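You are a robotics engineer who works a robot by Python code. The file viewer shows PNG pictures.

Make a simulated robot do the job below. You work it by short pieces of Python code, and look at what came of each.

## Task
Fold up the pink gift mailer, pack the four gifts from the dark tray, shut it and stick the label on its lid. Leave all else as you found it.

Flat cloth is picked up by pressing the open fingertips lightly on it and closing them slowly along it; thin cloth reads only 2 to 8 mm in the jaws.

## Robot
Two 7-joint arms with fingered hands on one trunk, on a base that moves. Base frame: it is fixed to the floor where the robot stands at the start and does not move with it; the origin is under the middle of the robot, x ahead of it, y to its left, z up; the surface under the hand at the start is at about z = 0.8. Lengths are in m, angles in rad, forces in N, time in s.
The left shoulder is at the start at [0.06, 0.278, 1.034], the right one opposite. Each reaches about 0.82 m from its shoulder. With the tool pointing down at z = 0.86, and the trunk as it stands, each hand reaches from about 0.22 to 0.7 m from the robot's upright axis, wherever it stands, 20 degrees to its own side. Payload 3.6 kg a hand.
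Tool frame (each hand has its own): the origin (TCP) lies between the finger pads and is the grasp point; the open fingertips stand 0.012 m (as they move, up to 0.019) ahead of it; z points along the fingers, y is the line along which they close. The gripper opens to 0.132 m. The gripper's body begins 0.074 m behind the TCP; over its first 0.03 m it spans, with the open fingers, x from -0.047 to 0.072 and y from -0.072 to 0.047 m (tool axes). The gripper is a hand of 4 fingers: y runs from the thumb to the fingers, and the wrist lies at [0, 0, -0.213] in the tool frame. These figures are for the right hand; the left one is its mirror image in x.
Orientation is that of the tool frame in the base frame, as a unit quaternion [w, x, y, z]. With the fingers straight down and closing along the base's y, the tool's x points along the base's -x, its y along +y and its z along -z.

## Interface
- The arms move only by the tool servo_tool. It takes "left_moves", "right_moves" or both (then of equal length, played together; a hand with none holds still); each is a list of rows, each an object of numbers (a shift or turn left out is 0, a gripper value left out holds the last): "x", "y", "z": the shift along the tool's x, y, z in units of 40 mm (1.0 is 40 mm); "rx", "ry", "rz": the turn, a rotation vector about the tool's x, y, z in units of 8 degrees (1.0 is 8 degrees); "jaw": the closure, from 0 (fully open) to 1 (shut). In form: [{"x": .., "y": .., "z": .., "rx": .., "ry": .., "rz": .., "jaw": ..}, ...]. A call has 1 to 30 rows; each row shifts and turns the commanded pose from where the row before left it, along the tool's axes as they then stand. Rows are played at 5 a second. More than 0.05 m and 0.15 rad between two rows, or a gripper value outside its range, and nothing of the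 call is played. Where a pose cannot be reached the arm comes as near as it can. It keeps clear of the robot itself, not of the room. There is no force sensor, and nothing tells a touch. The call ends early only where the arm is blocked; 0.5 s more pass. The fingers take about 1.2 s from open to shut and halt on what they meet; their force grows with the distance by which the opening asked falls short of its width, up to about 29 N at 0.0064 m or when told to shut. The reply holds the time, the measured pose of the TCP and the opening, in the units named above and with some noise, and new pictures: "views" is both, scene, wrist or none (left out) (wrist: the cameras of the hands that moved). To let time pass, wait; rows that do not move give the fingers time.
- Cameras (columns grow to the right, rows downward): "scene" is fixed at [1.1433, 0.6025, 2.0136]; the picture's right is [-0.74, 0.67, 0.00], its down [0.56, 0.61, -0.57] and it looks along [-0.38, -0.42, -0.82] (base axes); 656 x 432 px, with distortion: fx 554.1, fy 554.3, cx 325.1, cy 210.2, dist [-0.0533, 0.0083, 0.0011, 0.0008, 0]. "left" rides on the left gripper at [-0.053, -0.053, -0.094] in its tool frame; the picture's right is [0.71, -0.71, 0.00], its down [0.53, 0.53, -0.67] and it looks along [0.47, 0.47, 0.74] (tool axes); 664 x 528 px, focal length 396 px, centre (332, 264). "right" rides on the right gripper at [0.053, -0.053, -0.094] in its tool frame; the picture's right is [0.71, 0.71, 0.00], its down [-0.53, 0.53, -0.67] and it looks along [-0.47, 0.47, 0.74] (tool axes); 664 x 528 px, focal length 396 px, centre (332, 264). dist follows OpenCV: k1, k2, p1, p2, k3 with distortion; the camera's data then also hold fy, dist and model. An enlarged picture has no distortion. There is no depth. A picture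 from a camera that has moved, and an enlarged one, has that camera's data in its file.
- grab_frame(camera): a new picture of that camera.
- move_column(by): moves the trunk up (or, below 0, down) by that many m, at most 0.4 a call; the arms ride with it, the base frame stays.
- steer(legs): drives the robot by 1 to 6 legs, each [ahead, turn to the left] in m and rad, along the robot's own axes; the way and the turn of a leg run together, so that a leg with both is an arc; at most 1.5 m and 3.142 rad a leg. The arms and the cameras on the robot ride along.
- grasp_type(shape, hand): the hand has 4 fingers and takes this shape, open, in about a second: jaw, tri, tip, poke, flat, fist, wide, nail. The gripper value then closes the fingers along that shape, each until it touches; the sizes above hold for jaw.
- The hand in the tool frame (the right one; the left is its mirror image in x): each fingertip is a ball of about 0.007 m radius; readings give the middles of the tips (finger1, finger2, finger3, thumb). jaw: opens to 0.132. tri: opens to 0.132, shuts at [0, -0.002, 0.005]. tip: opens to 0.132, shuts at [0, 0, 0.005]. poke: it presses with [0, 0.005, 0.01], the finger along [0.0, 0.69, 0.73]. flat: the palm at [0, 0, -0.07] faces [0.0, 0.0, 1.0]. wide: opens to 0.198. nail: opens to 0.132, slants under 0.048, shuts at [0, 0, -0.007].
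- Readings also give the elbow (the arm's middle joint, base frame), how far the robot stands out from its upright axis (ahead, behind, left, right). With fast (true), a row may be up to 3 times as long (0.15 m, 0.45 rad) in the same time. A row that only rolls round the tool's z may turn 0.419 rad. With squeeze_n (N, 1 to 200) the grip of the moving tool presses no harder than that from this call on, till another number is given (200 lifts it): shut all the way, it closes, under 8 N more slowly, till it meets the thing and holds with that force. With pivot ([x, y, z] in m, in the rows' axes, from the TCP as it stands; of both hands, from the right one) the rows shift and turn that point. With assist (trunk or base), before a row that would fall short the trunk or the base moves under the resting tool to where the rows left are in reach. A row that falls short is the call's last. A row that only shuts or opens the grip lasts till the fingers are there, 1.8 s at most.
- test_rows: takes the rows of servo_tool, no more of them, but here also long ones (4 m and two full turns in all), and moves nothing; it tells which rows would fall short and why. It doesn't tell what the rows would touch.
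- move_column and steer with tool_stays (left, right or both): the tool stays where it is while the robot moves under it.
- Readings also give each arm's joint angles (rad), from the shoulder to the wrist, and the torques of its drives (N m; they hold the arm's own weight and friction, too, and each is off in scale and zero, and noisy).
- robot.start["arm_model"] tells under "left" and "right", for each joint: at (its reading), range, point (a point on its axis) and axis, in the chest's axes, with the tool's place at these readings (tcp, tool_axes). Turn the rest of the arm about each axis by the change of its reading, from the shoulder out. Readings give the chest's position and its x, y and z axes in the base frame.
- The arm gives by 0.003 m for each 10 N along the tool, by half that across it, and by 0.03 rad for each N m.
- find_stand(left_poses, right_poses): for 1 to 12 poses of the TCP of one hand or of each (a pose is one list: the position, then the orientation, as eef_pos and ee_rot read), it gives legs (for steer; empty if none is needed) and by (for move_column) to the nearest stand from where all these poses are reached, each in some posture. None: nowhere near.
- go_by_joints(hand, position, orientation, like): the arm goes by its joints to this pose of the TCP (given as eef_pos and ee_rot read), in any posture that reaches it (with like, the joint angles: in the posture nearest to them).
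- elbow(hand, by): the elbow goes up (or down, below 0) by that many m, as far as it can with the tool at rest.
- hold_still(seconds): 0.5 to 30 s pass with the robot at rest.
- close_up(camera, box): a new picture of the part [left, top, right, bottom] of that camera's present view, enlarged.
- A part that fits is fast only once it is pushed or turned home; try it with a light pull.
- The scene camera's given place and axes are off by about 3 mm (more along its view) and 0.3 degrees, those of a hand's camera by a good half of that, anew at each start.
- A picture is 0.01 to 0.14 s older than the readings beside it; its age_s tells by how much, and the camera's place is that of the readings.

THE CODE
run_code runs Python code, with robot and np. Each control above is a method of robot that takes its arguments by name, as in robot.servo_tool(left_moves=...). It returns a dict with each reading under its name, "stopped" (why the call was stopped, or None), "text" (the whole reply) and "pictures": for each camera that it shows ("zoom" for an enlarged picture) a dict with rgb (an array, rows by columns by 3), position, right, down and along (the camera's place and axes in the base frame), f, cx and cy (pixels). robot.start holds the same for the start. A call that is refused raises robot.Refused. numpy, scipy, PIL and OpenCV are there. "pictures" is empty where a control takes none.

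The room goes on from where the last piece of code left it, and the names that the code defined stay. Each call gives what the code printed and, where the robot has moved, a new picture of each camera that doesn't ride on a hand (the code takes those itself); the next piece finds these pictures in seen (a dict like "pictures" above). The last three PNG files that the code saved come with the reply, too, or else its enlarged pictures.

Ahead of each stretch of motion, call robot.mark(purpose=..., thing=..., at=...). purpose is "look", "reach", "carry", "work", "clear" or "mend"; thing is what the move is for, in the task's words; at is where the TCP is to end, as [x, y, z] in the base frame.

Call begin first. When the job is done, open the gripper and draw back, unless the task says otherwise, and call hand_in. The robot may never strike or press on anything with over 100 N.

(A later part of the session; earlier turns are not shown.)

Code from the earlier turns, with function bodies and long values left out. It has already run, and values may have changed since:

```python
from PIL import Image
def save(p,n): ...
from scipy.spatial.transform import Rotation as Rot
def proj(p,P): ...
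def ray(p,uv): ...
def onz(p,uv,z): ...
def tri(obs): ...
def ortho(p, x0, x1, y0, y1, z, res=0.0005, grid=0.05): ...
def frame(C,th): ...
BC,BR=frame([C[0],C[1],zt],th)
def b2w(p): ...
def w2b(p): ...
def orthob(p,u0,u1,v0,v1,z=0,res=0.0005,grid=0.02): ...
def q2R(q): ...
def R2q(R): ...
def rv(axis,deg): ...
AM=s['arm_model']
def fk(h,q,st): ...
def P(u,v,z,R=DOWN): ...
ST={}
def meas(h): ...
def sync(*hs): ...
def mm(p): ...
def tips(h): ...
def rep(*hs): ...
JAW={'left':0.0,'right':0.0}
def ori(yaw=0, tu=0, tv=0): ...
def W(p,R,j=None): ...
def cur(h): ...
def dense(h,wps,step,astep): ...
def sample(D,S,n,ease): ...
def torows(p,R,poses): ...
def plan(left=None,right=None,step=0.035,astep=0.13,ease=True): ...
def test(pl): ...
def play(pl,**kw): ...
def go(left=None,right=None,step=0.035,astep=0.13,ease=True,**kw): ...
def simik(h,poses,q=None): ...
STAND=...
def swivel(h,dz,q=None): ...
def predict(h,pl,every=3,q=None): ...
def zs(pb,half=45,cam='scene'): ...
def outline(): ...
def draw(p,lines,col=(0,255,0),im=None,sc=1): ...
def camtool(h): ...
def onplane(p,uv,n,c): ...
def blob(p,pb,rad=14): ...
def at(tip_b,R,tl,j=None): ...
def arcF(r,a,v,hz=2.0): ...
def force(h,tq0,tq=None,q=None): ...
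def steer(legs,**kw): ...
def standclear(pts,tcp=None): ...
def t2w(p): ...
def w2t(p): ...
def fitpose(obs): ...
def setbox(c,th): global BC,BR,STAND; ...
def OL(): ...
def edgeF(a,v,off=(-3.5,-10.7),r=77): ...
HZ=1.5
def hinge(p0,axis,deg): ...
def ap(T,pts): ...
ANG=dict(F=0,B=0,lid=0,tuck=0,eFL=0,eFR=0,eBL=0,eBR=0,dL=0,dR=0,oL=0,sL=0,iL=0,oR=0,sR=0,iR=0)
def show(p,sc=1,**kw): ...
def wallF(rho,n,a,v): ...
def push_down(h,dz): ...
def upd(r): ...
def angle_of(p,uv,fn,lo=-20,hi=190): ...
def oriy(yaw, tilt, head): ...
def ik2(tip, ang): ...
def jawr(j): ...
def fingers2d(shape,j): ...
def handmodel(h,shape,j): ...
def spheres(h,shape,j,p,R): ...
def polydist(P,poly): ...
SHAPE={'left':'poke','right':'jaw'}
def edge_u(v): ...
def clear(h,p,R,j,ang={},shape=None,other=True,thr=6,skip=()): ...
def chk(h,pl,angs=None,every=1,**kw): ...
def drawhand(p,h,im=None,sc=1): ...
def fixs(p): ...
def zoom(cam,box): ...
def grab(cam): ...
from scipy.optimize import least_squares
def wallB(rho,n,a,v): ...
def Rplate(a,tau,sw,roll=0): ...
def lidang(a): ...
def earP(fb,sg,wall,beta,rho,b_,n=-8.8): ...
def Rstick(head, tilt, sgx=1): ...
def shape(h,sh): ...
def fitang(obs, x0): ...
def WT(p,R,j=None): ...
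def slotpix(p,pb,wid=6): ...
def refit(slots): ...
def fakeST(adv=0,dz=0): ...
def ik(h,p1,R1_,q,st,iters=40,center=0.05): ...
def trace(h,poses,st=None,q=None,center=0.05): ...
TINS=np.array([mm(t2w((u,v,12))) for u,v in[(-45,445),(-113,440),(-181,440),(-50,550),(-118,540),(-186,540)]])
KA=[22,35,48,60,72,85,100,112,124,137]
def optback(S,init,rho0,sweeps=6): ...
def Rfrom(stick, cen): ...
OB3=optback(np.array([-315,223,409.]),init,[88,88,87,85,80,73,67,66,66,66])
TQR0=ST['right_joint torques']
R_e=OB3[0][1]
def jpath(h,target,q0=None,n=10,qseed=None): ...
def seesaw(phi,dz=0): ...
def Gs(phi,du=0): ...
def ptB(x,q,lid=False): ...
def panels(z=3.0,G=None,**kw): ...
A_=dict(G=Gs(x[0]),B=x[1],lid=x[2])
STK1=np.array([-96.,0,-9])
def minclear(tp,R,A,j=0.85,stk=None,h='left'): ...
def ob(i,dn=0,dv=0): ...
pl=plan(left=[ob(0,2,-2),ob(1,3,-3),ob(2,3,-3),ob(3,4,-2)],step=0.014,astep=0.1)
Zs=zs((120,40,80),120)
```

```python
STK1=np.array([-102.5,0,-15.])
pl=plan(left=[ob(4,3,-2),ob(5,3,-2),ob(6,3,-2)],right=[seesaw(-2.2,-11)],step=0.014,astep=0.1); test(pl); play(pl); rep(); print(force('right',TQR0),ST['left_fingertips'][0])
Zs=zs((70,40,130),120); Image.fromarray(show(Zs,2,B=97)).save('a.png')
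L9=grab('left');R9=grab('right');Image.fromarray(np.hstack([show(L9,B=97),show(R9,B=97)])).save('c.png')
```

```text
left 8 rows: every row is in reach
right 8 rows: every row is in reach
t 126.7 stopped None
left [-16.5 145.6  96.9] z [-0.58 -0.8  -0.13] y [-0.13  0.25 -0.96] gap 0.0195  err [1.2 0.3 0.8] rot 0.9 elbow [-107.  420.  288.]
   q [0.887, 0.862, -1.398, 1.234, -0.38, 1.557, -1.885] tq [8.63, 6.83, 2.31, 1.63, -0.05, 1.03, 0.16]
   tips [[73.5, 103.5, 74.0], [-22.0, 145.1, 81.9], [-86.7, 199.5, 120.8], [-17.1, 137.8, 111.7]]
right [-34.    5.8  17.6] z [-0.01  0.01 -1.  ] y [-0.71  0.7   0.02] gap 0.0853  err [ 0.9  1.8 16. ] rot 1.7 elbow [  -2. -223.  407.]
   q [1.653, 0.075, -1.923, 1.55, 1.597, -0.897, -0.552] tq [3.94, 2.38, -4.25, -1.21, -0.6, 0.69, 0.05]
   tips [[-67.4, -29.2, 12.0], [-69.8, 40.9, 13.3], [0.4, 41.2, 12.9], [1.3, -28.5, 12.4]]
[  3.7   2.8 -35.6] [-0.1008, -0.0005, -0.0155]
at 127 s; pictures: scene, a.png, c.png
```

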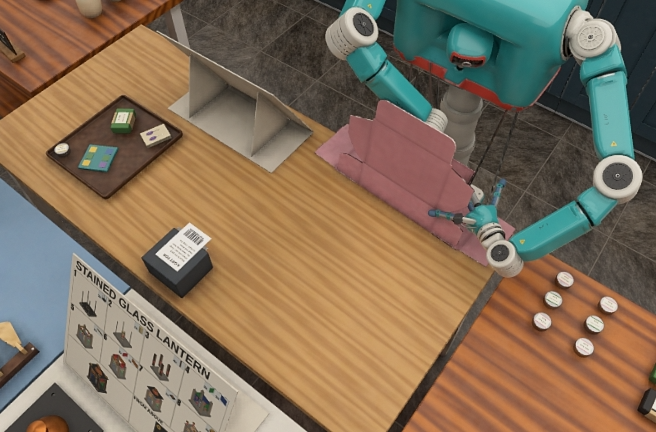

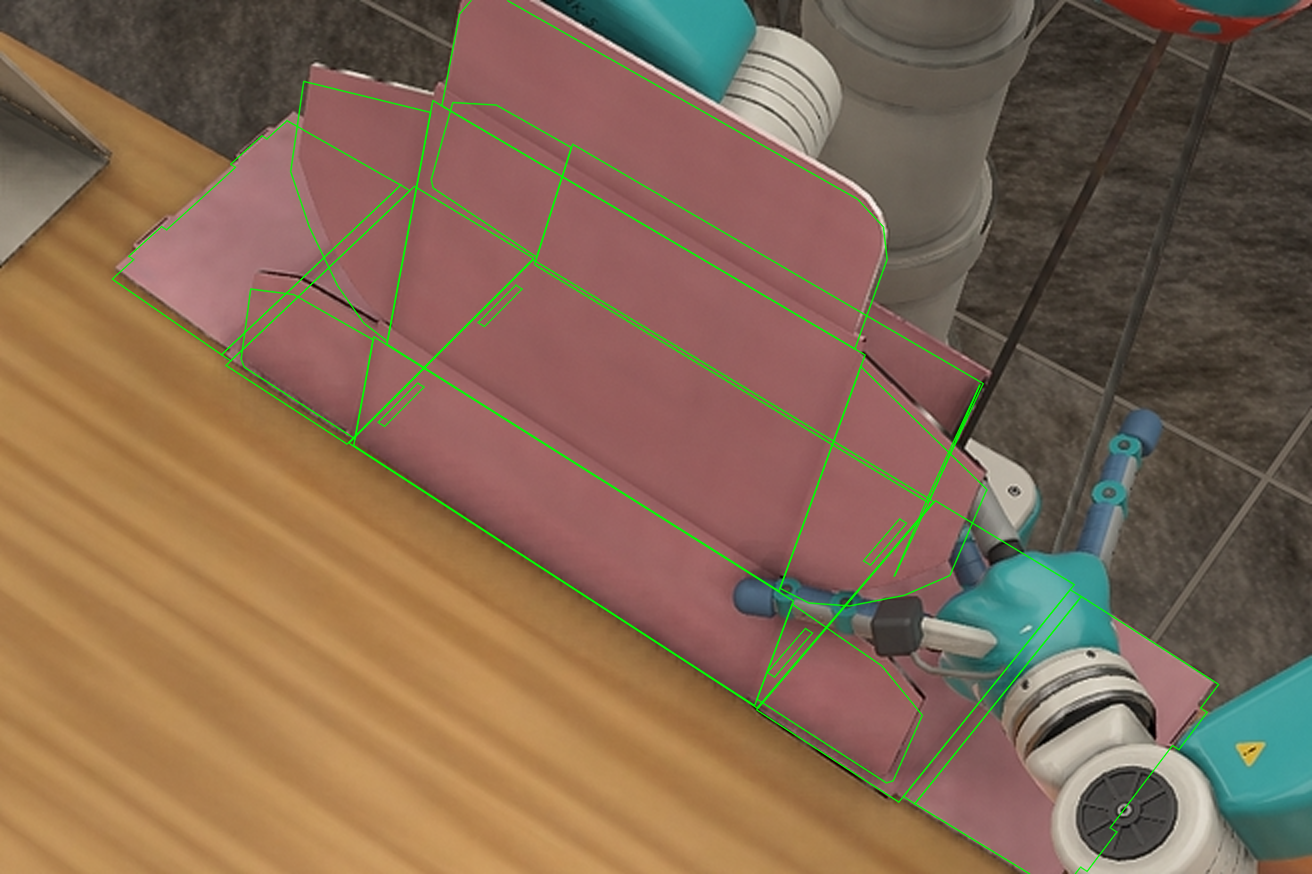

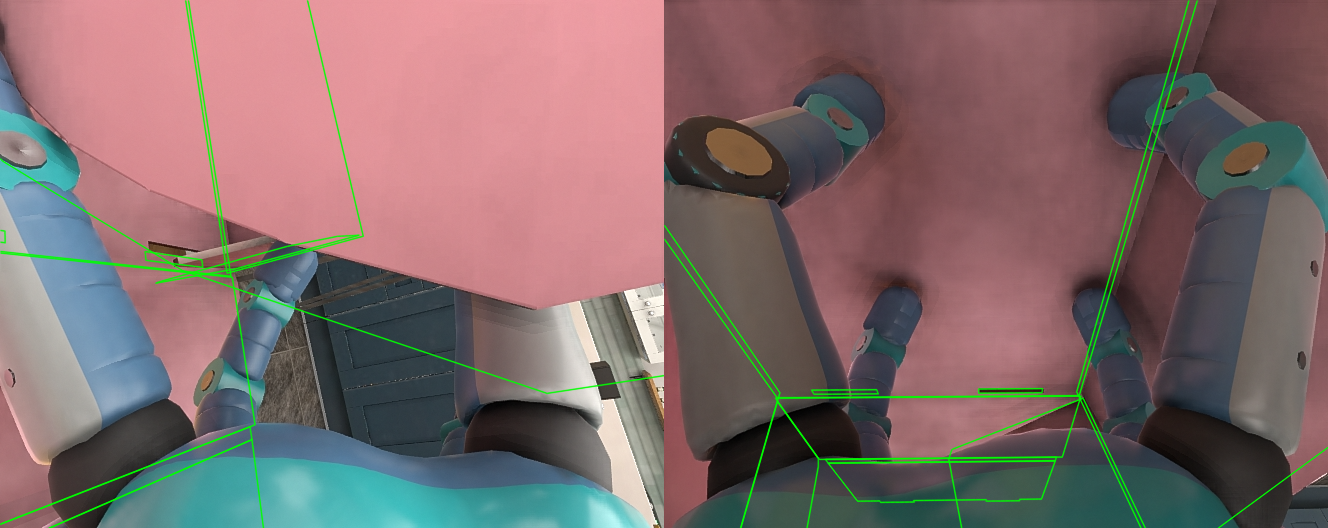

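```python
setbox((BC+BR@np.array([-0.003,-0.002,0]))[:2],np.arctan2(BR[1,0],BR[0,0]))
TQL1=ST['left_joint torques']
pl=plan(left=[ob(7,2,0),ob(8,3,0)],step=0.01,astep=0.1); test(pl); play(pl); rep(); print(force('left',TQL1),force('right',TQR0),ST['left_fingertips'][0])
Zs=zs((50,40,130),120); Image.fromarray(show(Zs,2,B=122,lid=-28)).save('a.png')
```

```text
left 6 rows: every row is in reach
t 128.4 stopped None
left [-37.3 157.2  76.5] z [-0.65 -0.72 -0.25] y [ 0.05  0.29 -0.95] gap 0.0195  err [ 2.8 -0.5  1.6] rot 1.7 elbow [-108.  428.  290.]
   q [0.894, 0.892, -1.415, 1.316, -0.529, 1.524, -1.983] tq [7.28, 6.73, 0.6, 2.3, -0.37, 1.26, 0.39]
   tips [[50.8, 103.2, 64.3], [-40.5, 157.8, 60.8], [-103.2, 219.0, 92.3], [-41.2, 149.1, 90.7]]
right [-31.1   7.9  17.5] z [-0.02  0.01 -1.  ] y [-0.72  0.7   0.02] gap 0.0852  err [ 0.8  1.9 15.9] rot 1.6 elbow [   2. -221.  407.]
   q [1.653, 0.075, -1.923, 1.55, 1.599, -0.897, -0.553] tq [3.98, 2.65, -3.96, -1.49, -0.61, 0.49, 0.06]
   tips [[-64.4, -27.2, 12.0], [-67.0, 42.9, 13.2], [3.2, 43.4, 12.7], [4.3, -26.3, 12.2]]
[-3.2 -0.1 -1.6] [  3.9   2.2 -34.4] [-0.103, 0.0, -0.0153]
at 129 s; pictures: scene, a.png
```

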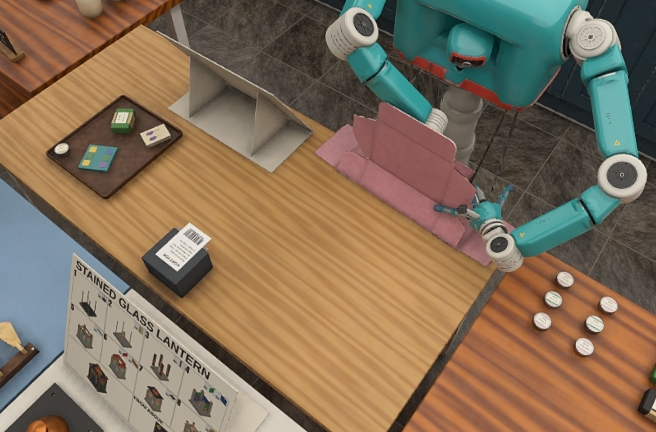

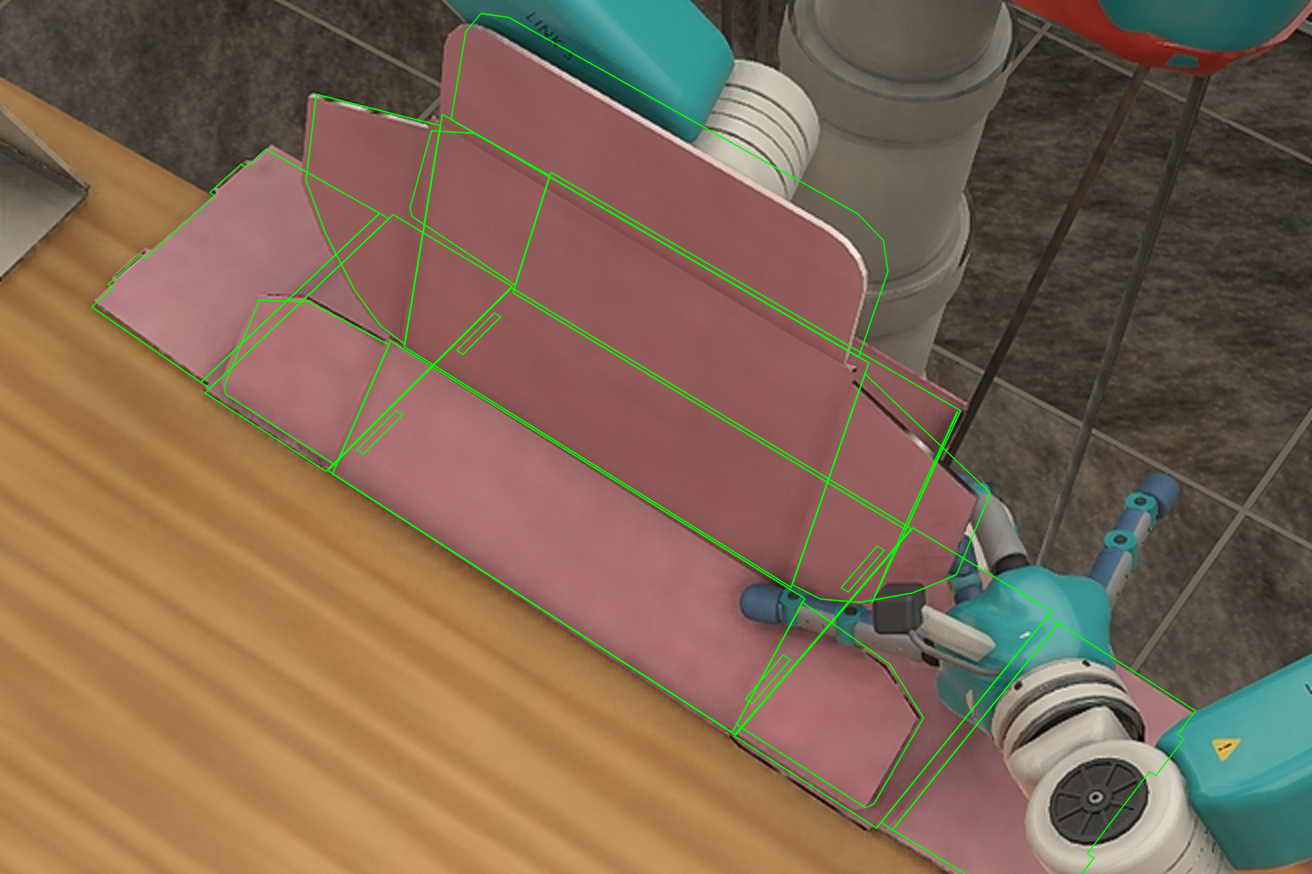

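```python
pl=plan(left=[ob(9,5,0)],step=0.007,astep=0.1); test(pl); play(pl); rep('left'); print(force('left',TQL1),force('right',TQR0),ST['left_fingertips'][0])
Zs=zs((50,40,130),120); Image.fromarray(show(Zs,2,B=136,lid=-50)).save('a.png')
```

```text
left 3 rows: every row is in reach
t 130.0 stopped None
left [-49.3 159.9  66.8] z [-0.66 -0.71 -0.25] y [ 0.06  0.29 -0.96] gap 0.0195  err [ 3.4 -0.7  2.6] rot 1.8 elbow [-111.  429.  287.]
   q [0.871, 0.888, -1.422, 1.323, -0.548, 1.522, -2.007] tq [7.01, 6.24, -0.14, 2.5, -0.63, 1.28, 0.41]
   tips [[35.2, 104.0, 55.8], [-52.3, 160.4, 51.1], [-114.4, 224.5, 81.9], [-53.4, 151.9, 81.0]]
[-4.5 -0.5 -2.7] [  4.3   2.  -35.5] [-0.101, -0.0005, -0.0137]
at 130 s; pictures: scene, a.png
```

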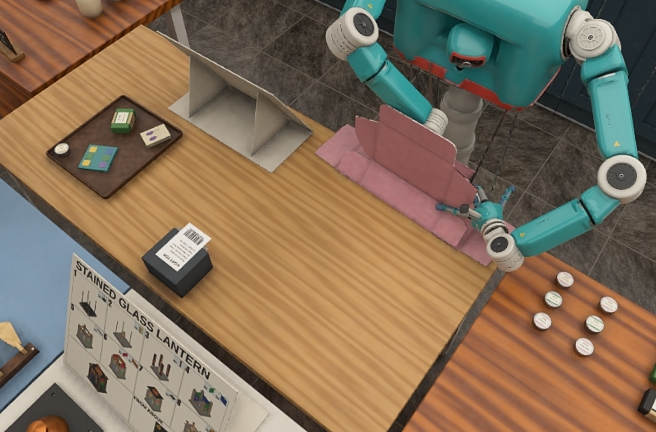

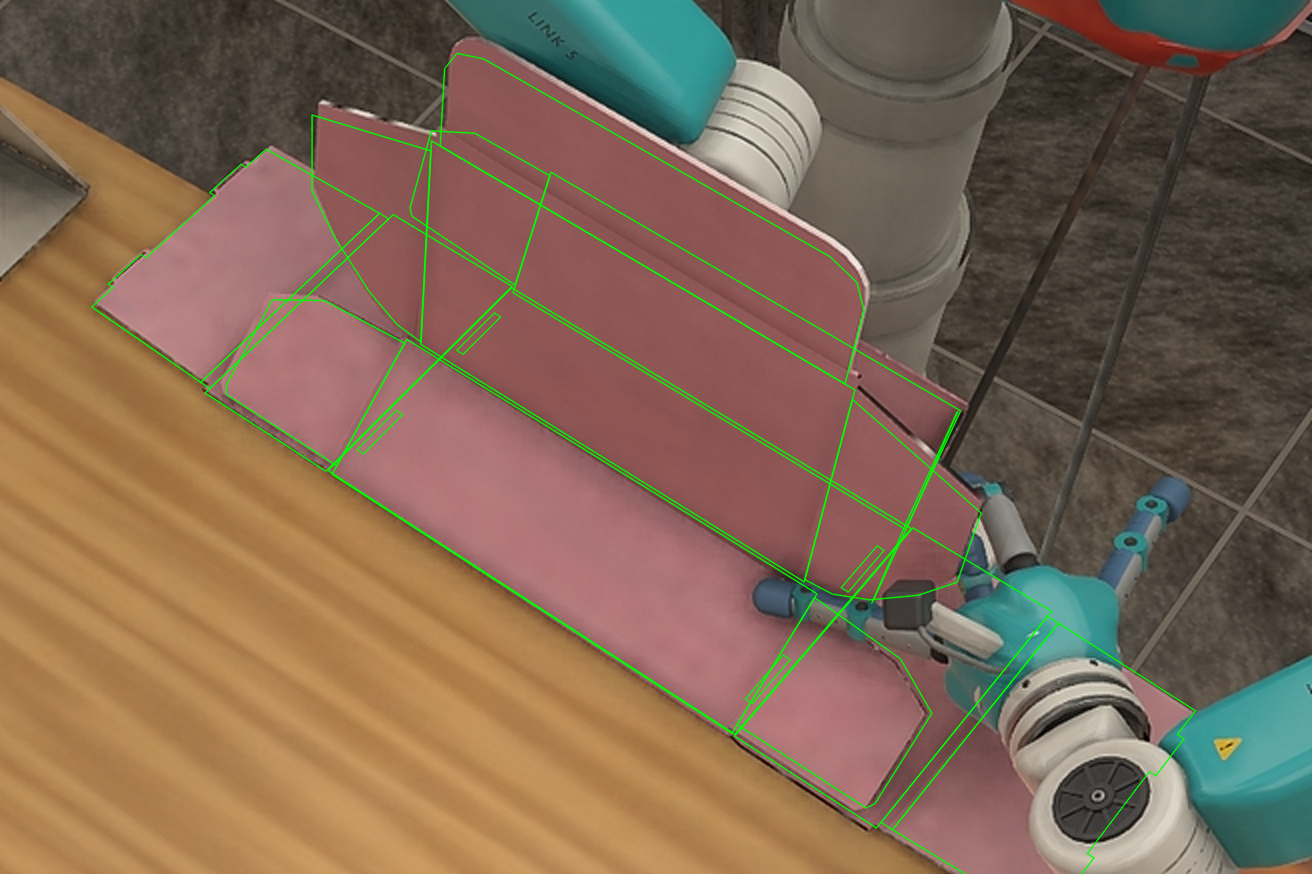

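```python
go(left=[ob(9,10,0)],step=0.004); print(tips('left')[0],force('left',TQL1),force('right',TQR0))
upd(robot.hold_still(seconds=15)); print(tips('left')[0],force('left',TQL1),force('right',TQR0))
Zs=zs((50,40,130),120); Image.fromarray(show(Zs,2,B=139,lid=-54)).save('a.png')
```

```text
[ 34.7 105.4  53.9] [-5.9 -0.7 -6.2] [  3.6   1.4 -35. ]
[ 32.4 104.5  53.4] [-2.6 -1.6 -6.6] [  3.    3.2 -33.5]
at 146 s; pictures: scene, a.png
```

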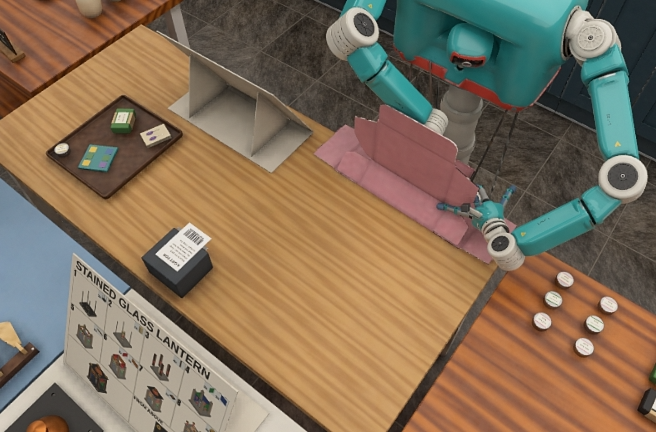

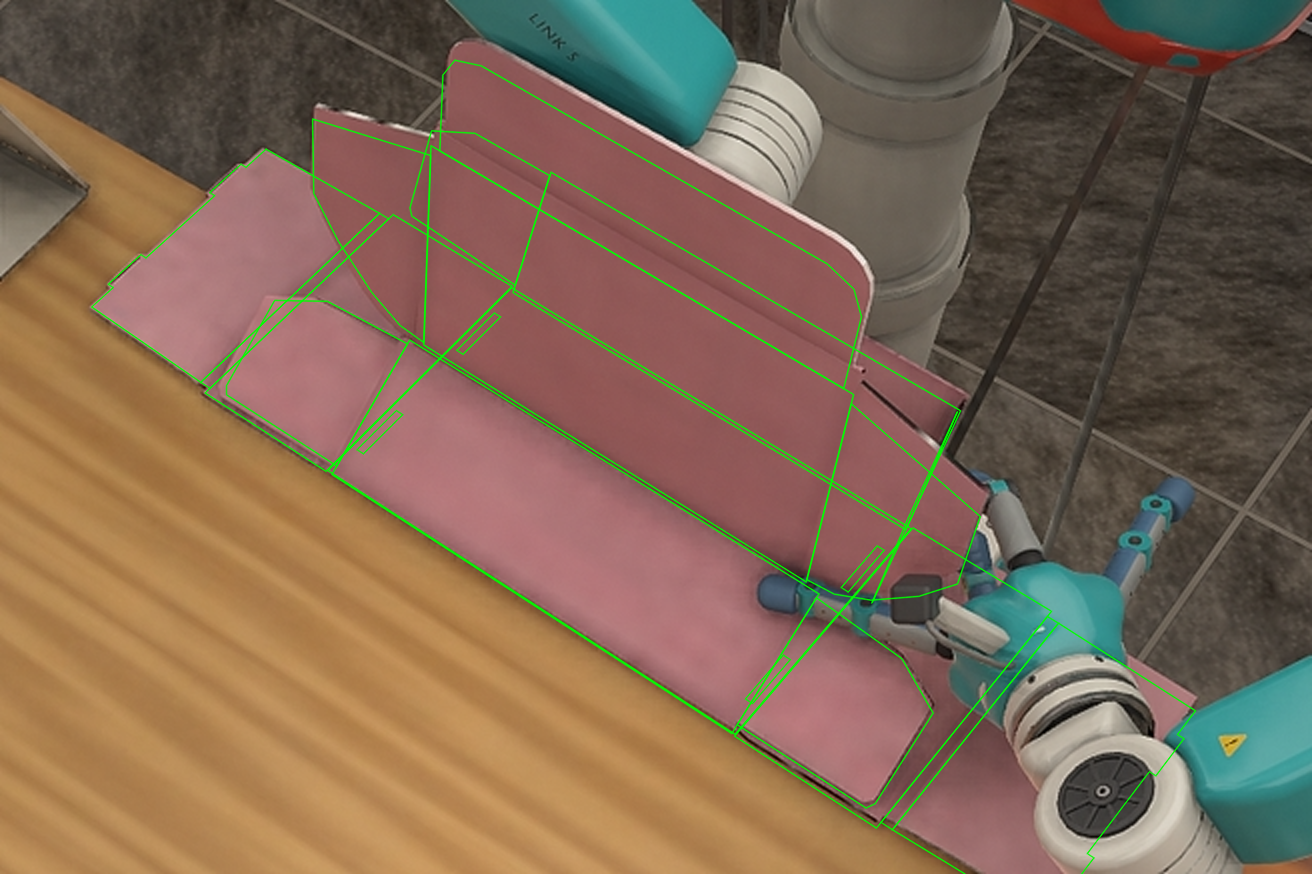

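```python
def optpath(h,shp,j,stk,knots,init,contact,S,sweeps=4,tabm=22,fixed_first=None,others=None,smooth=8,verbose=True):
    # knots: list of dict(ang=..., tip=fn(x3)->point, touch=panels the stick may touch)
    Sm,T=handmodel(h,shp,j); isst=np.char.startswith(T,contact)
    PN=[{k:v for k,v in panels(z=1.5,**kn['ang']).items() if not k.startswith('slot') and k!='base'} for kn in knots]
    def pose(i,x):
        R=Rot.from_rotvec(x[:3]).as_matrix()@init[i]; tp=np.array(knots[i]['tip'](x[3:]),float); return tp-R@stk,R,tp
    def cost(i,x):
        p,R,tp=pose(i,x); P=Sm[:,:3]@R.T+p; r=Sm[:,3]; res=[]
        for k,poly in PN[i].items():
            if np.linalg.norm(poly.mean(0)-p)>330: res.append(0); continue
            d=polydist(P,poly)-r-1.5; m=np.where(isst,-0.5 if k in knots[i]['touch'] else 4,9.); res.append(np.sqrt((np.maximum(m-d,0)**2).sum()+1e-9))
        res.append(np.sqrt((np.maximum(np.where(isst,5,tabm)-(P[:,2]-r),0)**2).sum()+1e-9))
        if others is not None:
            d=(np.linalg.norm(P[:,None]-others[0][None],axis=-1)-others[1]).min(1)-r; res.append(np.sqrt((np.maximum(22-d,0)**2).sum()+1e-9))
        d=np.linalg.norm(P[:,None]-STAND[None,::2],axis=-1).min(1)-r; res.append(np.sqrt((np.maximum(35-d,0)**2).sum()+1e-9))
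        w=p-213*R[:,2]; res.append(0.4*max(np.linalg.norm(w-S)-565,0)+0.4*max(290-np.linalg.norm(w-S),0))
        return np.array(res)
    n=len(knots); X=np.zeros((n,5))
    for sweep in range(sweeps):
        for i in (range(n) if sweep%2==0 else range(n-1,-1,-1)):
            def f(x):
                _,R,tp=pose(i,x); sm=list(x[3:]*2)+list(np.maximum(np.abs(x[3:])-1,0)*30)+list(x[:3]*1.5)
                for k in(i-1,i+1):
                    if 0<=k<n: sm+=list(Rot.from_matrix(R@pose(k,X[k])[1].T).as_rotvec()*smooth)
                if i==0 and fixed_first is not None: sm+=list(Rot.from_matrix(R@fixed_first.T).as_rotvec()*smooth*1.5)
                return np.r_[cost(i,x),sm]
            X[i]=least_squares(f,X[i],max_nfev=15).x
    out=[]
    for i in range(n):
        p,R,tp=pose(i,X[i]); out.append((p,R,tp)); c=cost(i,X[i]); names=list(PN[i])+['table']+(['hand'] if others is not None else [])+['stand','reach']
        if verbose: print(i,'tip',tp.round(),X[i,3:].round(1),'z',R[:,2].round(2),'stick',(R@[0.56*np.sign(stk[0]),0,0.83]).round(2),'wrist',(p-213*R[:,2]).round(),{k:round(v,1) for k,v in zip(names,c) if v>0.3})
    return out
def otherhand(h):
    p,R=meas(h); P,r,_=spheres(h,SHAPE[h],JAW[h],mm(p),BR.T@R); return P,r
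def shoulder(h): return mm(fk(h,ST[h+'_joint angles'],ST)[2][1])
kn=[dict(ang=dict(B=a,lid=-26),tip=(lambda x,a=a,v=v,n=n: wallB(62+x[0]*6,n,a,v+x[1]*4)),touch=('B','eBL')) for a,v,n in((122,106,-8.8),(105,108,-8.8),(90,110,-8.8),(78,113,-12),(72,150,-16))]
RB=optpath('left','tip',0.85,np.array([-99.,0,-12]),kn,[OB3[8][1],OB3[7][1],OB3[7][1],OB3[7][1],OB3[7][1]],'f0',shoulder('left'),fixed_first=cur('left')[1],others=otherhand('right'))
```

```text
0 tip [ 54. 107.  59.] [0.  0.3] z [-0.73 -0.68 -0.12] stick [-0.22 -0.95 -0.24] wrist [132. 311. 108.] {'B': np.float64(4.4)}
1 tip [ 71. 108.  64.] [0.1 0. ] z [-0.72 -0.69 -0.04] stick [-0.25 -0.93 -0.28] wrist [154. 310. 115.] {'B': np.float64(4.8)}
2 tip [ 88. 109.  63.] [-0.  -0.2] z [-0.69 -0.72 -0.07] stick [-0.21 -0.92 -0.32] wrist [162. 311. 125.] {'B': np.float64(6.2), 'eBL': np.float64(1.5), 'dL': np.float64(0.3), 'reach': np.float64(0.9)}
3 tip [104. 114.  61.] [0.2 0.3] z [-0.58 -0.8  -0.17] stick [-0.03 -0.99 -0.18] wrist [141. 332. 101.] {'B': np.float64(2.1), 'eBL': np.float64(1.7), 'dL': np.float64(0.6)}
4 tip [113. 150.  56.] [ 0. -0.] z [-0.54 -0.81 -0.22] stick [ 0.03 -0.97 -0.24] wrist [138. 366. 110.] {}
at 146 s; pictures: none, as the robot has not moved
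```

```python
STK1=np.array([-99.,0,-12])
robot.mark(purpose='clear',thing='back wall of the pink gift mailer',at=list(b2w(RB[-1][0]/1000)))
pl=plan(left=[at(tp,R,STK1,0.85) for p,R,tp in RB],step=0.016,astep=0.1); test(pl); play(pl); rep(); print(ST['left_fingertips'])
Zs=zs((80,40,100),125); Image.fromarray(show(Zs,2,B=78,lid=-26)).save('a.png')
L9=grab('left');R9=grab('right');Image.fromarray(np.hstack([L9['rgb'],R9['rgb']])).save('c.png')
```

```text
left 15 rows: every row is in reach
t 150.1 stopped None
left [ 24.1 194.1  62.9] z [-0.53 -0.82 -0.22] y [ 0.04  0.24 -0.97] gap 0.0195  err [ 0.6  1.6 -0.2] rot 0.5 elbow [-98. 404. 275.]
   q [0.883, 0.787, -1.367, 0.915, -0.461, 1.693, -2.119] tq [11.28, 7.42, 4.1, 0.82, 0.56, 0.39, -0.04]
   tips [[106.9, 150.8, 55.7], [21.4, 193.3, 47.1], [-50.8, 248.8, 73.8], [21.0, 186.4, 77.5]]
right [-28.1   9.1  17.6] z [-0.01  0.01 -1.  ] y [-0.71  0.7   0.02] gap 0.0868  err [ 3.8  3.  16. ] rot 1.6 elbow [   2. -222.  406.]
   q [1.651, 0.075, -1.923, 1.546, 1.599, -0.899, -0.555] tq [3.31, 1.6, -3.71, -1.06, -0.26, 0.2, -0.01]
   tips [[-63.0, -25.6, 12.5], [-63.8, 44.8, 12.1], [8.8, 48.0, 12.3], [8.5, -26.7, 11.8]]
[[-0.0935, -0.0004, -0.0068], [0.0003, 0.015, 0.0056], [0.0931, -0.0002, -0.0075], [0.0, -0.0161, 0.0047]]
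at 150 s; pictures: scene, a.png, c.png
```

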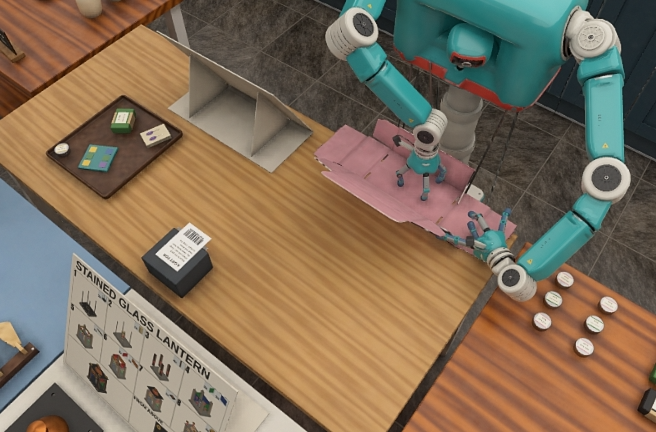

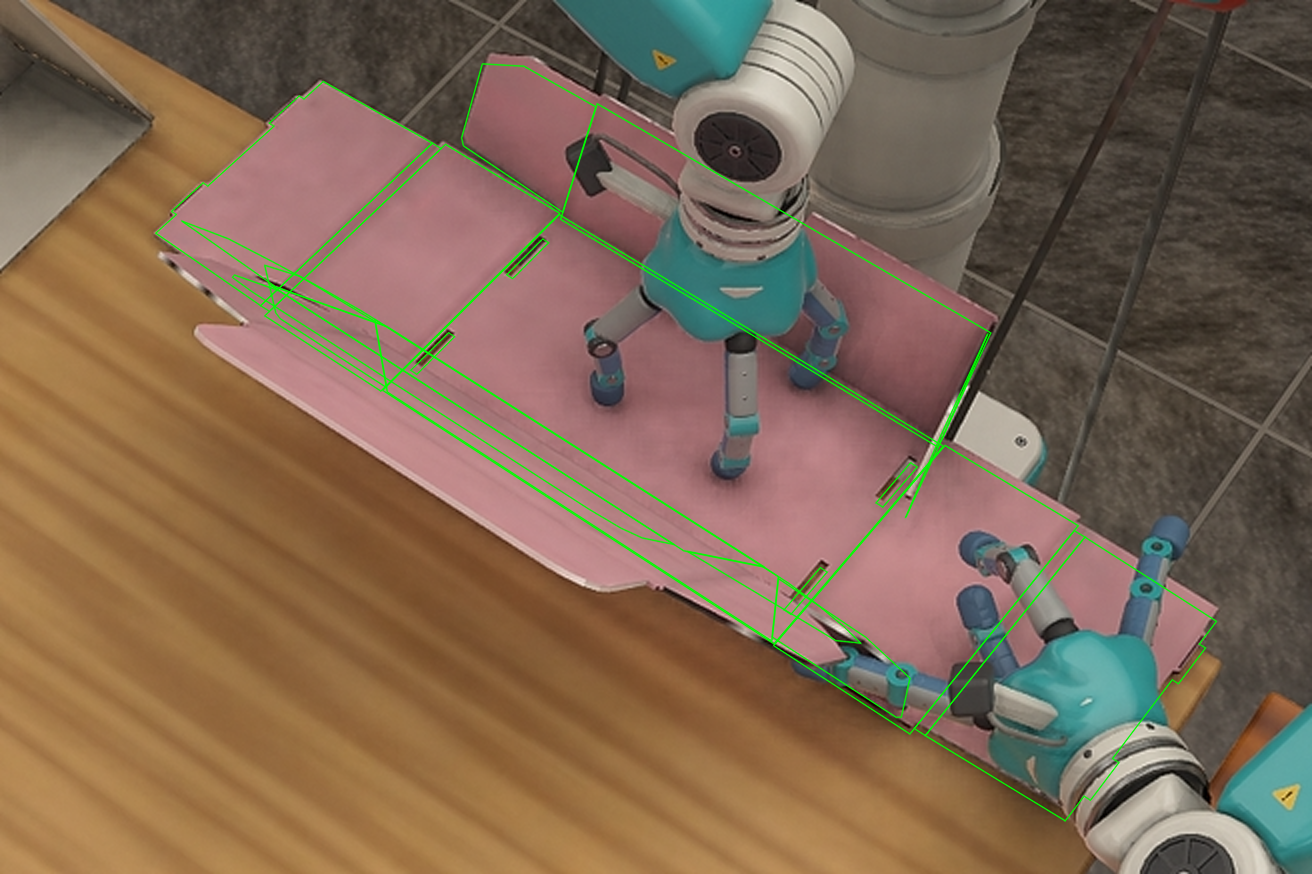

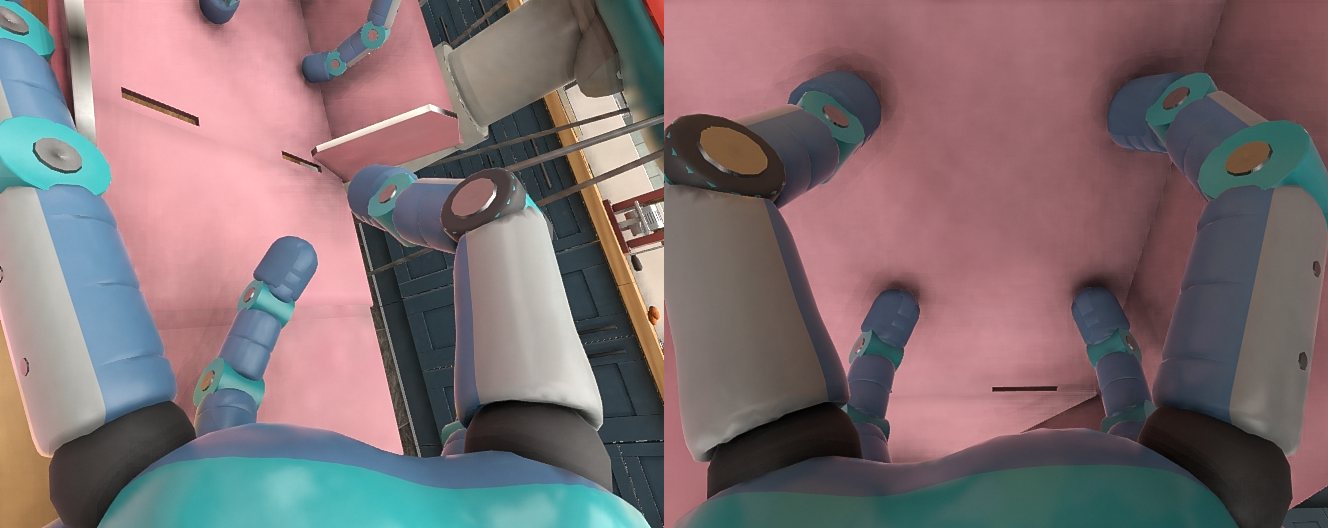

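```python
refit([(-1,-1),(-1,1)])
za=zs((100,120,80),55); zb=zs((100,-140,80),55); zc=zs((-70,110,50),55)
Image.fromarray(np.vstack([np.hstack([za['rgb'],zb['rgb']]),np.hstack([zc['rgb'],zc['rgb']*0])])).save('a.png')
def ptL(B,lid,q,tuck=None):
    T=hinge((79,0,HZ),(0,-1,0),B)@hinge((158,0,HZ),(0,-1,0),lid)
    if tuck is not None: T=T@hinge((313,0,HZ),(0,-1,0),tuck)
    return ap(T,[q])[0]
print(fitang([(Zs,(658/2,587/2),lambda x:ptL(x[0],x[1],(313,113,1.5))),(Zs,(245/2,323/2),lambda x:ptL(x[0],x[1],(313,-113,1.5))),(Zs,(163/2,257/2),lambda x:ptL(x[0],x[1],(282,-182,1.5))),(Zs,(375/2,320/2),lambda x:ptL(x[0],x[1],(158,-118,1.5)))],[78,-30]))
```

```text
pose [0.3619 0.0907] 8.97 table [-181.1  -14.1   -1. ] res [[-0.1, 0.5], [0.1, -0.5]]
(array([ 76.5, -31.3]), array([6. , 1.8, 3.7, 3.5, 1.3, 0.8, 1. , 3.8]))
at 150 s; pictures: a.png
```

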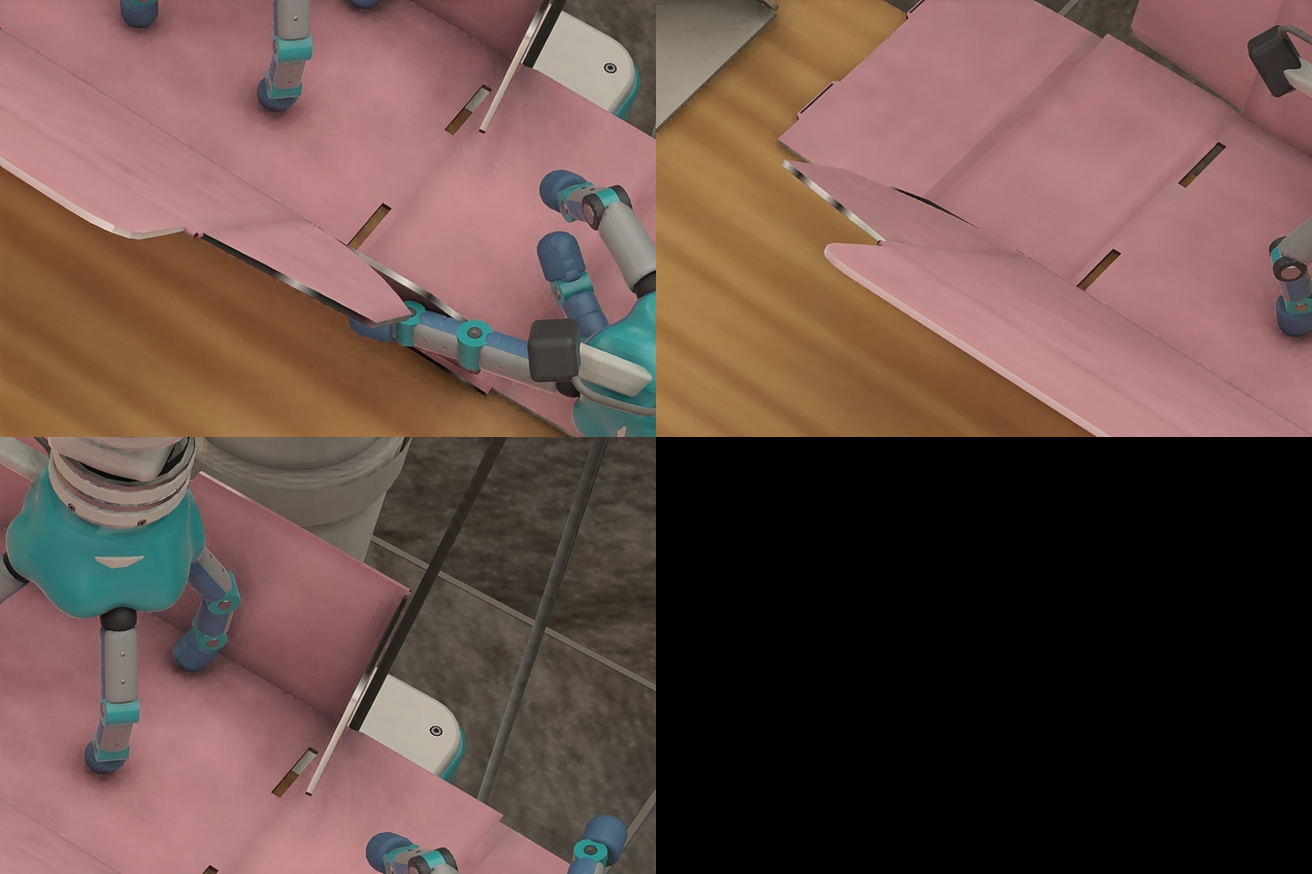

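```python
c,th_=fitpose([(za,(468.5,110),(-42.5,117.7,3)),(zb,(1202-656,165),(-42.5,-117.7,3)),(zb,(1100-656,270),(42.5,-117.7,3))]); setbox(c,th_)
print('front',fitang([(zc,(408,154),lambda x:wallF(78.5,0,x[0],121)),(zc,(308,794-437),lambda x:earP('F',1,x[0],x[1],9,74.5,0)),(L9,(432,106),lambda x:earP('F',1,x[0],x[1],59.4,74.5,0)),(L9,(312,151),lambda x:earP('F',1,x[0],x[1],9,74.5,0))],[75,78]))
print('back',fitang([(za,(194,233),lambda x:ptL(x[0],x[1],(313,113,1.5))),(zb,(882-656,243),lambda x:ptL(x[0],x[1],(313,-113,1.5))),(za,(358,250),lambda x:ptL(x[0],0,(156,121,1.5))),(zb,(786-656,162),lambda x:ptL(x[0],x[1],(282,-182,1.5)))],[78,-30]))
ANG.update(B=76,lid=-31,F=73)
Image.fromarray(np.hstack([show(za),show(zc)])).save('a.png'); Image.fromarray(show(L9,2)).save('b.png'); print([edge_u(v) for v in(-288,0,288)])
```

```text
pose [0.362 0.09 ] 8.05 table [-181.1  -14.8   -1. ] res [[-0.2, 0.2], [-1.6, 0.0], [1.8, -0.3]]
front (array([69.3, 78.8]), array([ 2.6,  1.3,  1.9, -2.4, -7.4,  2.3,  4.4, -2.1]))
back (array([ 74.2, -28.3]), array([  3.2,   3.5,   1.5,  -0.2, -30.9, -21.9,   0.4,  -0.6]))
[np.float64(-27.474635163307852), np.float64(-38.282140375260596), np.float64(-49.08964558721334)]
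at 150 s; pictures: a.png, b.png
```

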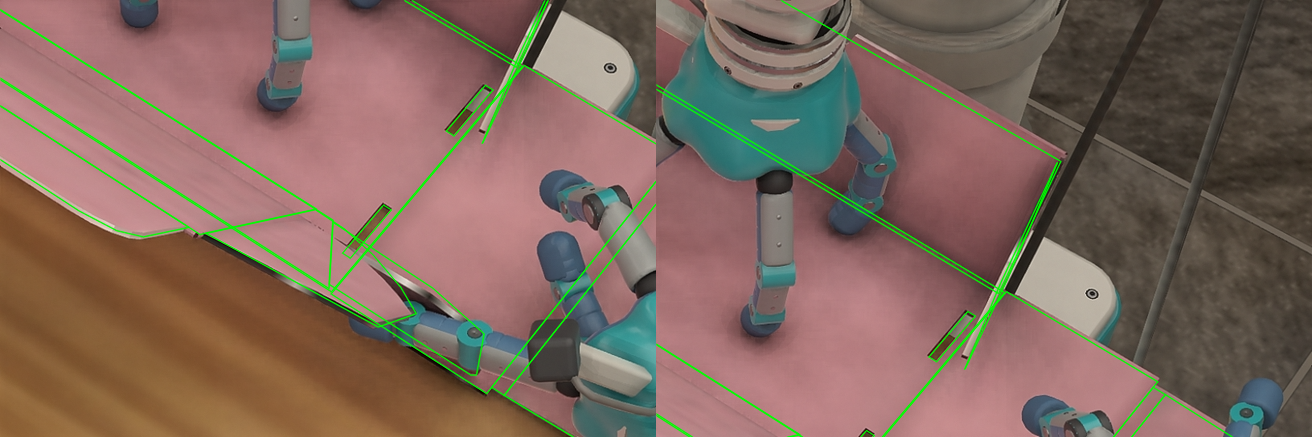

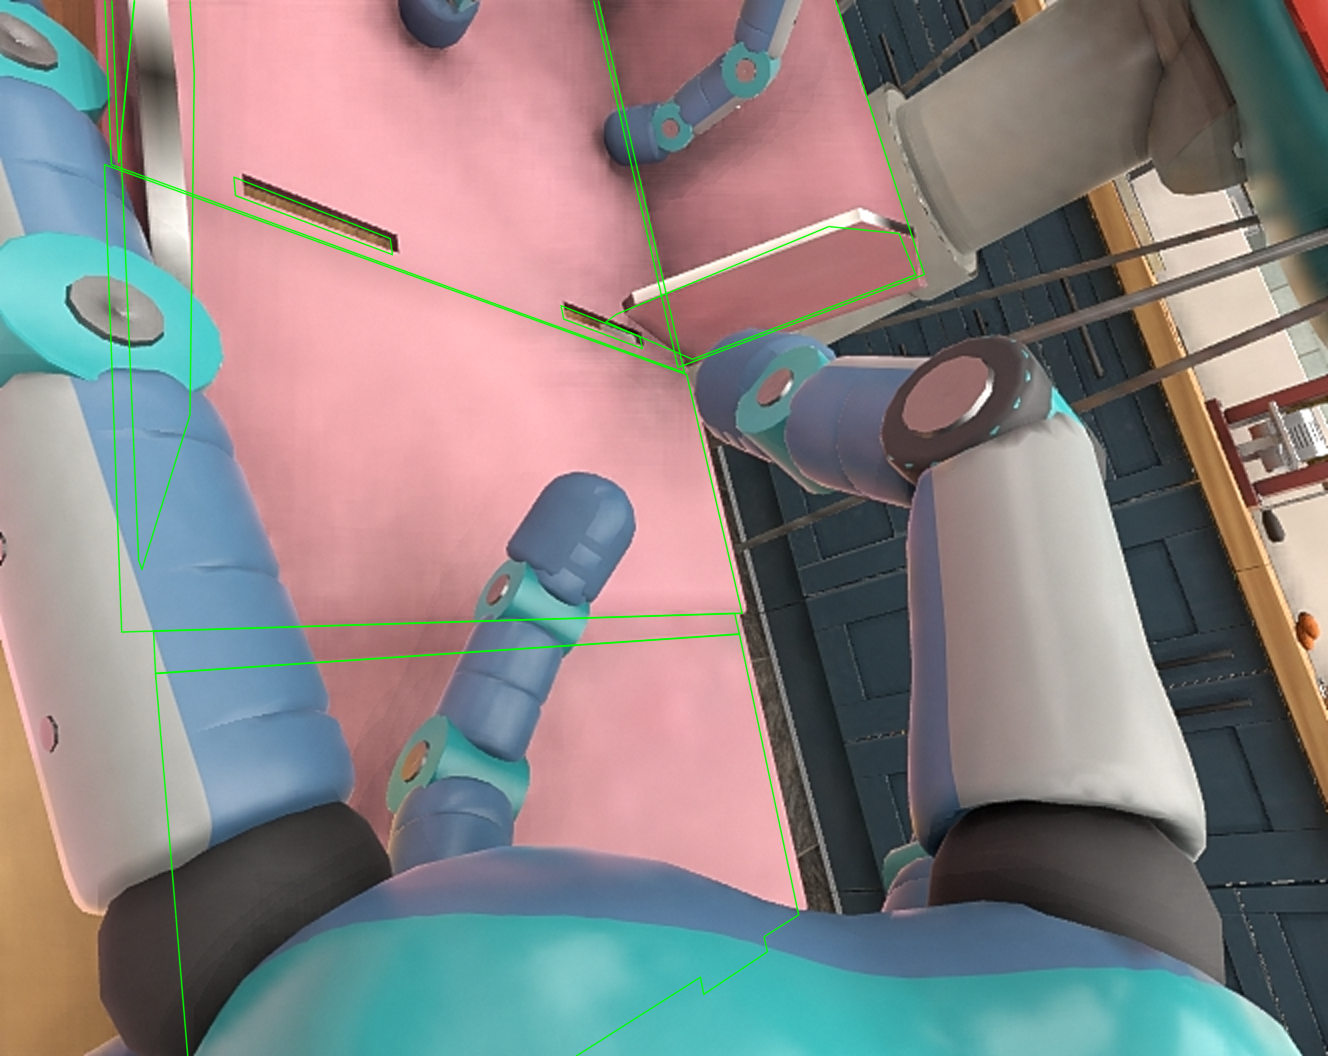

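```python
ANG.update(F=70,eFL=79,B=76,lid=-31)
EKB=[(8,80,46,-9),(32,87,42,-8.5),(58,86,36,-8),(84,81,30,-7.5),(110,75,25,-7),(136,71,22,-7)]
kn=[dict(ang=dict(B=wl,eBL=be),tip=(lambda x,be=be,wl=wl,rho=rho,n=n: earP('B',1,wl,be,rho+x[0]*6,54+x[1]*5,-8.8)),touch=('eBL',)) for be,wl,rho,n in EKB]
Rc=cur('left')[1]
init=[Rc,Rfrom((0,-.85,-.5),(-1,0,.3)),Rfrom((0,-.75,-.65),(-1,0,.3)),Rfrom((0.1,-.6,-.8),(-.7,-.2,.5)),Rfrom((0.2,-.45,-.87),(-.5,-.4,.5)),Rfrom((0.3,-.3,-.9),(-.5,-.4,.5))]
STK1=np.array([-95.,0,-8])
EB=optpath('left','tip',0.85,STK1,kn,init,'f0',shoulder('left'),fixed_first=Rc,others=otherhand('right'),sweeps=4)
trace('left',[(p,R) for p,R,tp in EB]);
```

```text
0 tip [ 88. 176.  47.] [0. 0.] z [-0.54 -0.81 -0.24] stick [ 0.03 -0.95 -0.3 ] wrist [118. 390. 113.] {}
1 tip [ 60. 171.  45.] [0. 0.] z [-0.53 -0.81 -0.27] stick [ 0.03 -0.9  -0.44] wrist [ 89. 376. 135.] {}
2 tip [ 40. 157.  40.] [0. 0.] z [-0.52 -0.8  -0.29] stick [ 0.   -0.84 -0.55] wrist [ 73. 351. 152.] {}
3 tip [ 32. 135.  39.] [0. 0.] z [-0.51 -0.81 -0.28] stick [-0.04 -0.79 -0.62] wrist [ 71. 321. 162.] {}
4 tip [ 34. 111.  40.] [0.1 0. ] z [-0.51 -0.82 -0.24] stick [-0.09 -0.76 -0.65] wrist [ 83. 293. 165.] {}
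5 tip [45. 88. 37.] [ 0.  -0.1] z [-0.49 -0.84 -0.21] stick [-0.1  -0.77 -0.63] wrist [ 93. 273. 157.] {}
[  4. 217.  63.] q [ 0.85  0.89 -1.4   1.04 -0.45  1.65 -2.05] err 0 elbow [-112.  431.  284.]
[-23. 204.  79.] q [ 0.86  1.02 -1.44  1.31 -0.44  1.48 -1.79] err 0 elbow [-128.  458.  309.]
[-38. 180.  90.] q [ 0.89  1.06 -1.47  1.48 -0.43  1.35 -1.54] err 0 elbow [-130.  466.  323.]
[-39. 148. 103.] q [ 0.94  1.05 -1.5   1.56 -0.4   1.26 -1.3 ] err 0 elbow [-121.  461.  328.]
[-26. 117. 114.] q [ 0.97  0.98 -1.5   1.54 -0.35  1.24 -1.12] err 0 elbow [-105.  445.  324.]
[-12.  94. 113.] q [ 0.97  0.91 -1.48  1.48 -0.32  1.23 -1.08] err 0 elbow [-95. 429. 312.]
at 150 s; pictures: none, as the robot has not moved
```

```python
pl=plan(left=[at(tp,R,STK1,0.85) for p,R,tp in EB],step=0.013)
test(pl)
robot.mark(purpose='work',thing='left back ear of the pink mailer',at=list(map(float,pl['left'][-1][0])))
r=play(pl); rep()
z=zs((40,90,40),55); 
import copy
save(z,'a.png')
Image.fromarray(show(z,**{**ANG,'eBL':136})).save('b.png')
```

```text
left 17 rows: every row is in reach
t 154.0 stopped None
left [-11.5  92.2 112.3] z [-0.49 -0.85 -0.21] y [-0.67  0.52 -0.54] gap 0.0195  err [ 0.6 -1.4 -0.5] rot 0.5 elbow [-87. 428. 321.]
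   q [1.005, 0.915, -1.545, 1.484, -0.276, 1.206, -1.117] tq [9.97, 6.0, 5.84, 1.22, 0.59, 0.25, -0.13]
   tips [[46.7, 88.1, 36.3], [-24.4, 95.3, 103.3], [-60.1, 109.6, 190.1], [-3.1, 79.8, 119.9]]
right [-24.4   8.8  17. ] z [-0.01  0.01 -1.  ] y [-0.71  0.71  0.02] gap 0.085  err [ 4.9  1.6 15.4] rot 1.9 elbow [   8. -221.  408.]
   q [1.649, 0.073, -1.925, 1.543, 1.593, -0.894, -0.55] tq [2.46, -0.14, -4.32, 1.15, 0.51, -0.05, -0.02]
   tips [[-59.6, -25.5, 11.6], [-59.8, 43.7, 12.5], [10.0, 42.7, 12.0], [10.6, -25.6, 11.6]]
at 154 s; pictures: scene, a.png, b.png
```

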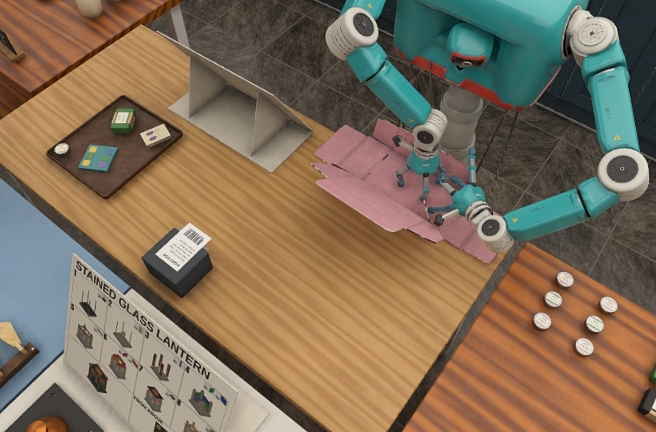

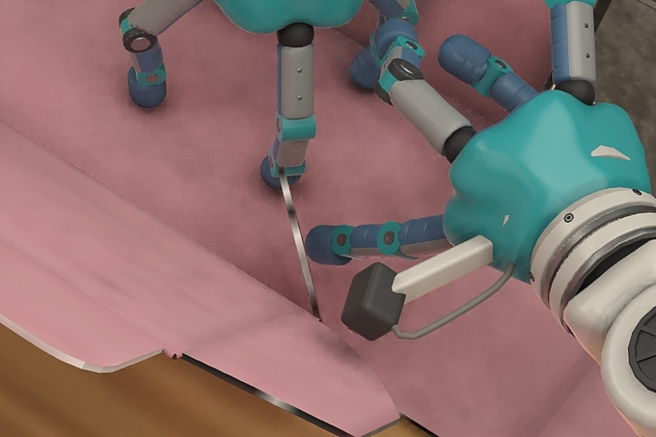

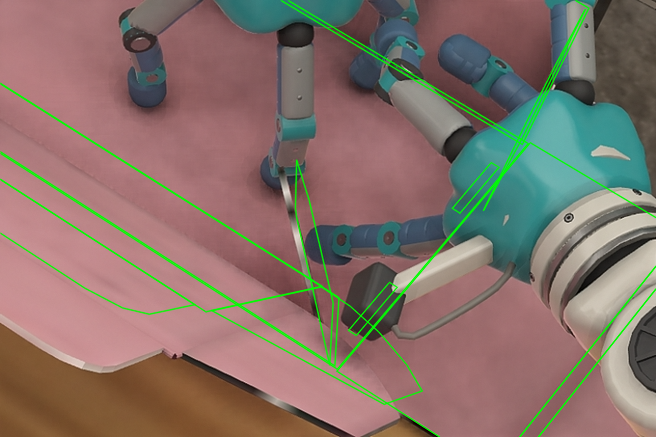

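```python
upd(robot.hold_still(seconds=10))
for j in (0,0.2,0.4,0.6,0.85,1): print(j,jawr(j),np.round(fingers2d('jaw',j)[0],1).tolist())
print(AM['left']['range'])
print('shoulders',shoulder('left'),shoulder('right'))
p=grab('scene')
im=orthob(p,-0.2,0.3,0.0,0.5,z=0,res=0.0007); Image.fromarray(im).save('a.png')
save(grab('right'),'b.png'); save(grab('left'),'c.png')
```

```text
0 73 [[37.0, -95.0], [62.7, -39.7], [70.8, -12.3], [73.0, 5.2]]
0.2 59.800000000000004 [[37.0, -95.0], [64.8, -40.7], [60.8, -12.4], [59.8, 5.2]]
0.4 46.6 [[37.0, -95.0], [60.6, -38.8], [50.7, -11.9], [46.6, 5.2]]
0.6 33.400000000000006 [[37.0, -95.0], [53.6, -36.3], [40.5, -10.9], [33.4, 5.2]]
0.85 16.900000000000002 [[37.0, -95.0], [40.9, -34.1], [27.4, -8.9], [16.9, 5.2]]
1 7 [[37.0, -95.0], [27.7, -34.7], [19.3, -7.4], [7.0, 5.2]]
[[-1.15192, 2.96706], [-0.40143, 2.56563], [-2.56563, 2.56563], [0.03491, 2.51327], [-2.86234, 2.86234], [-2.00713, 2.00713], [-3.00197, 3.00197]]
shoulders [-314.9  229.   414.9] [-294.  -326.6  426.6]
at 164 s; pictures: scene, a.png, b.png, c.png
```

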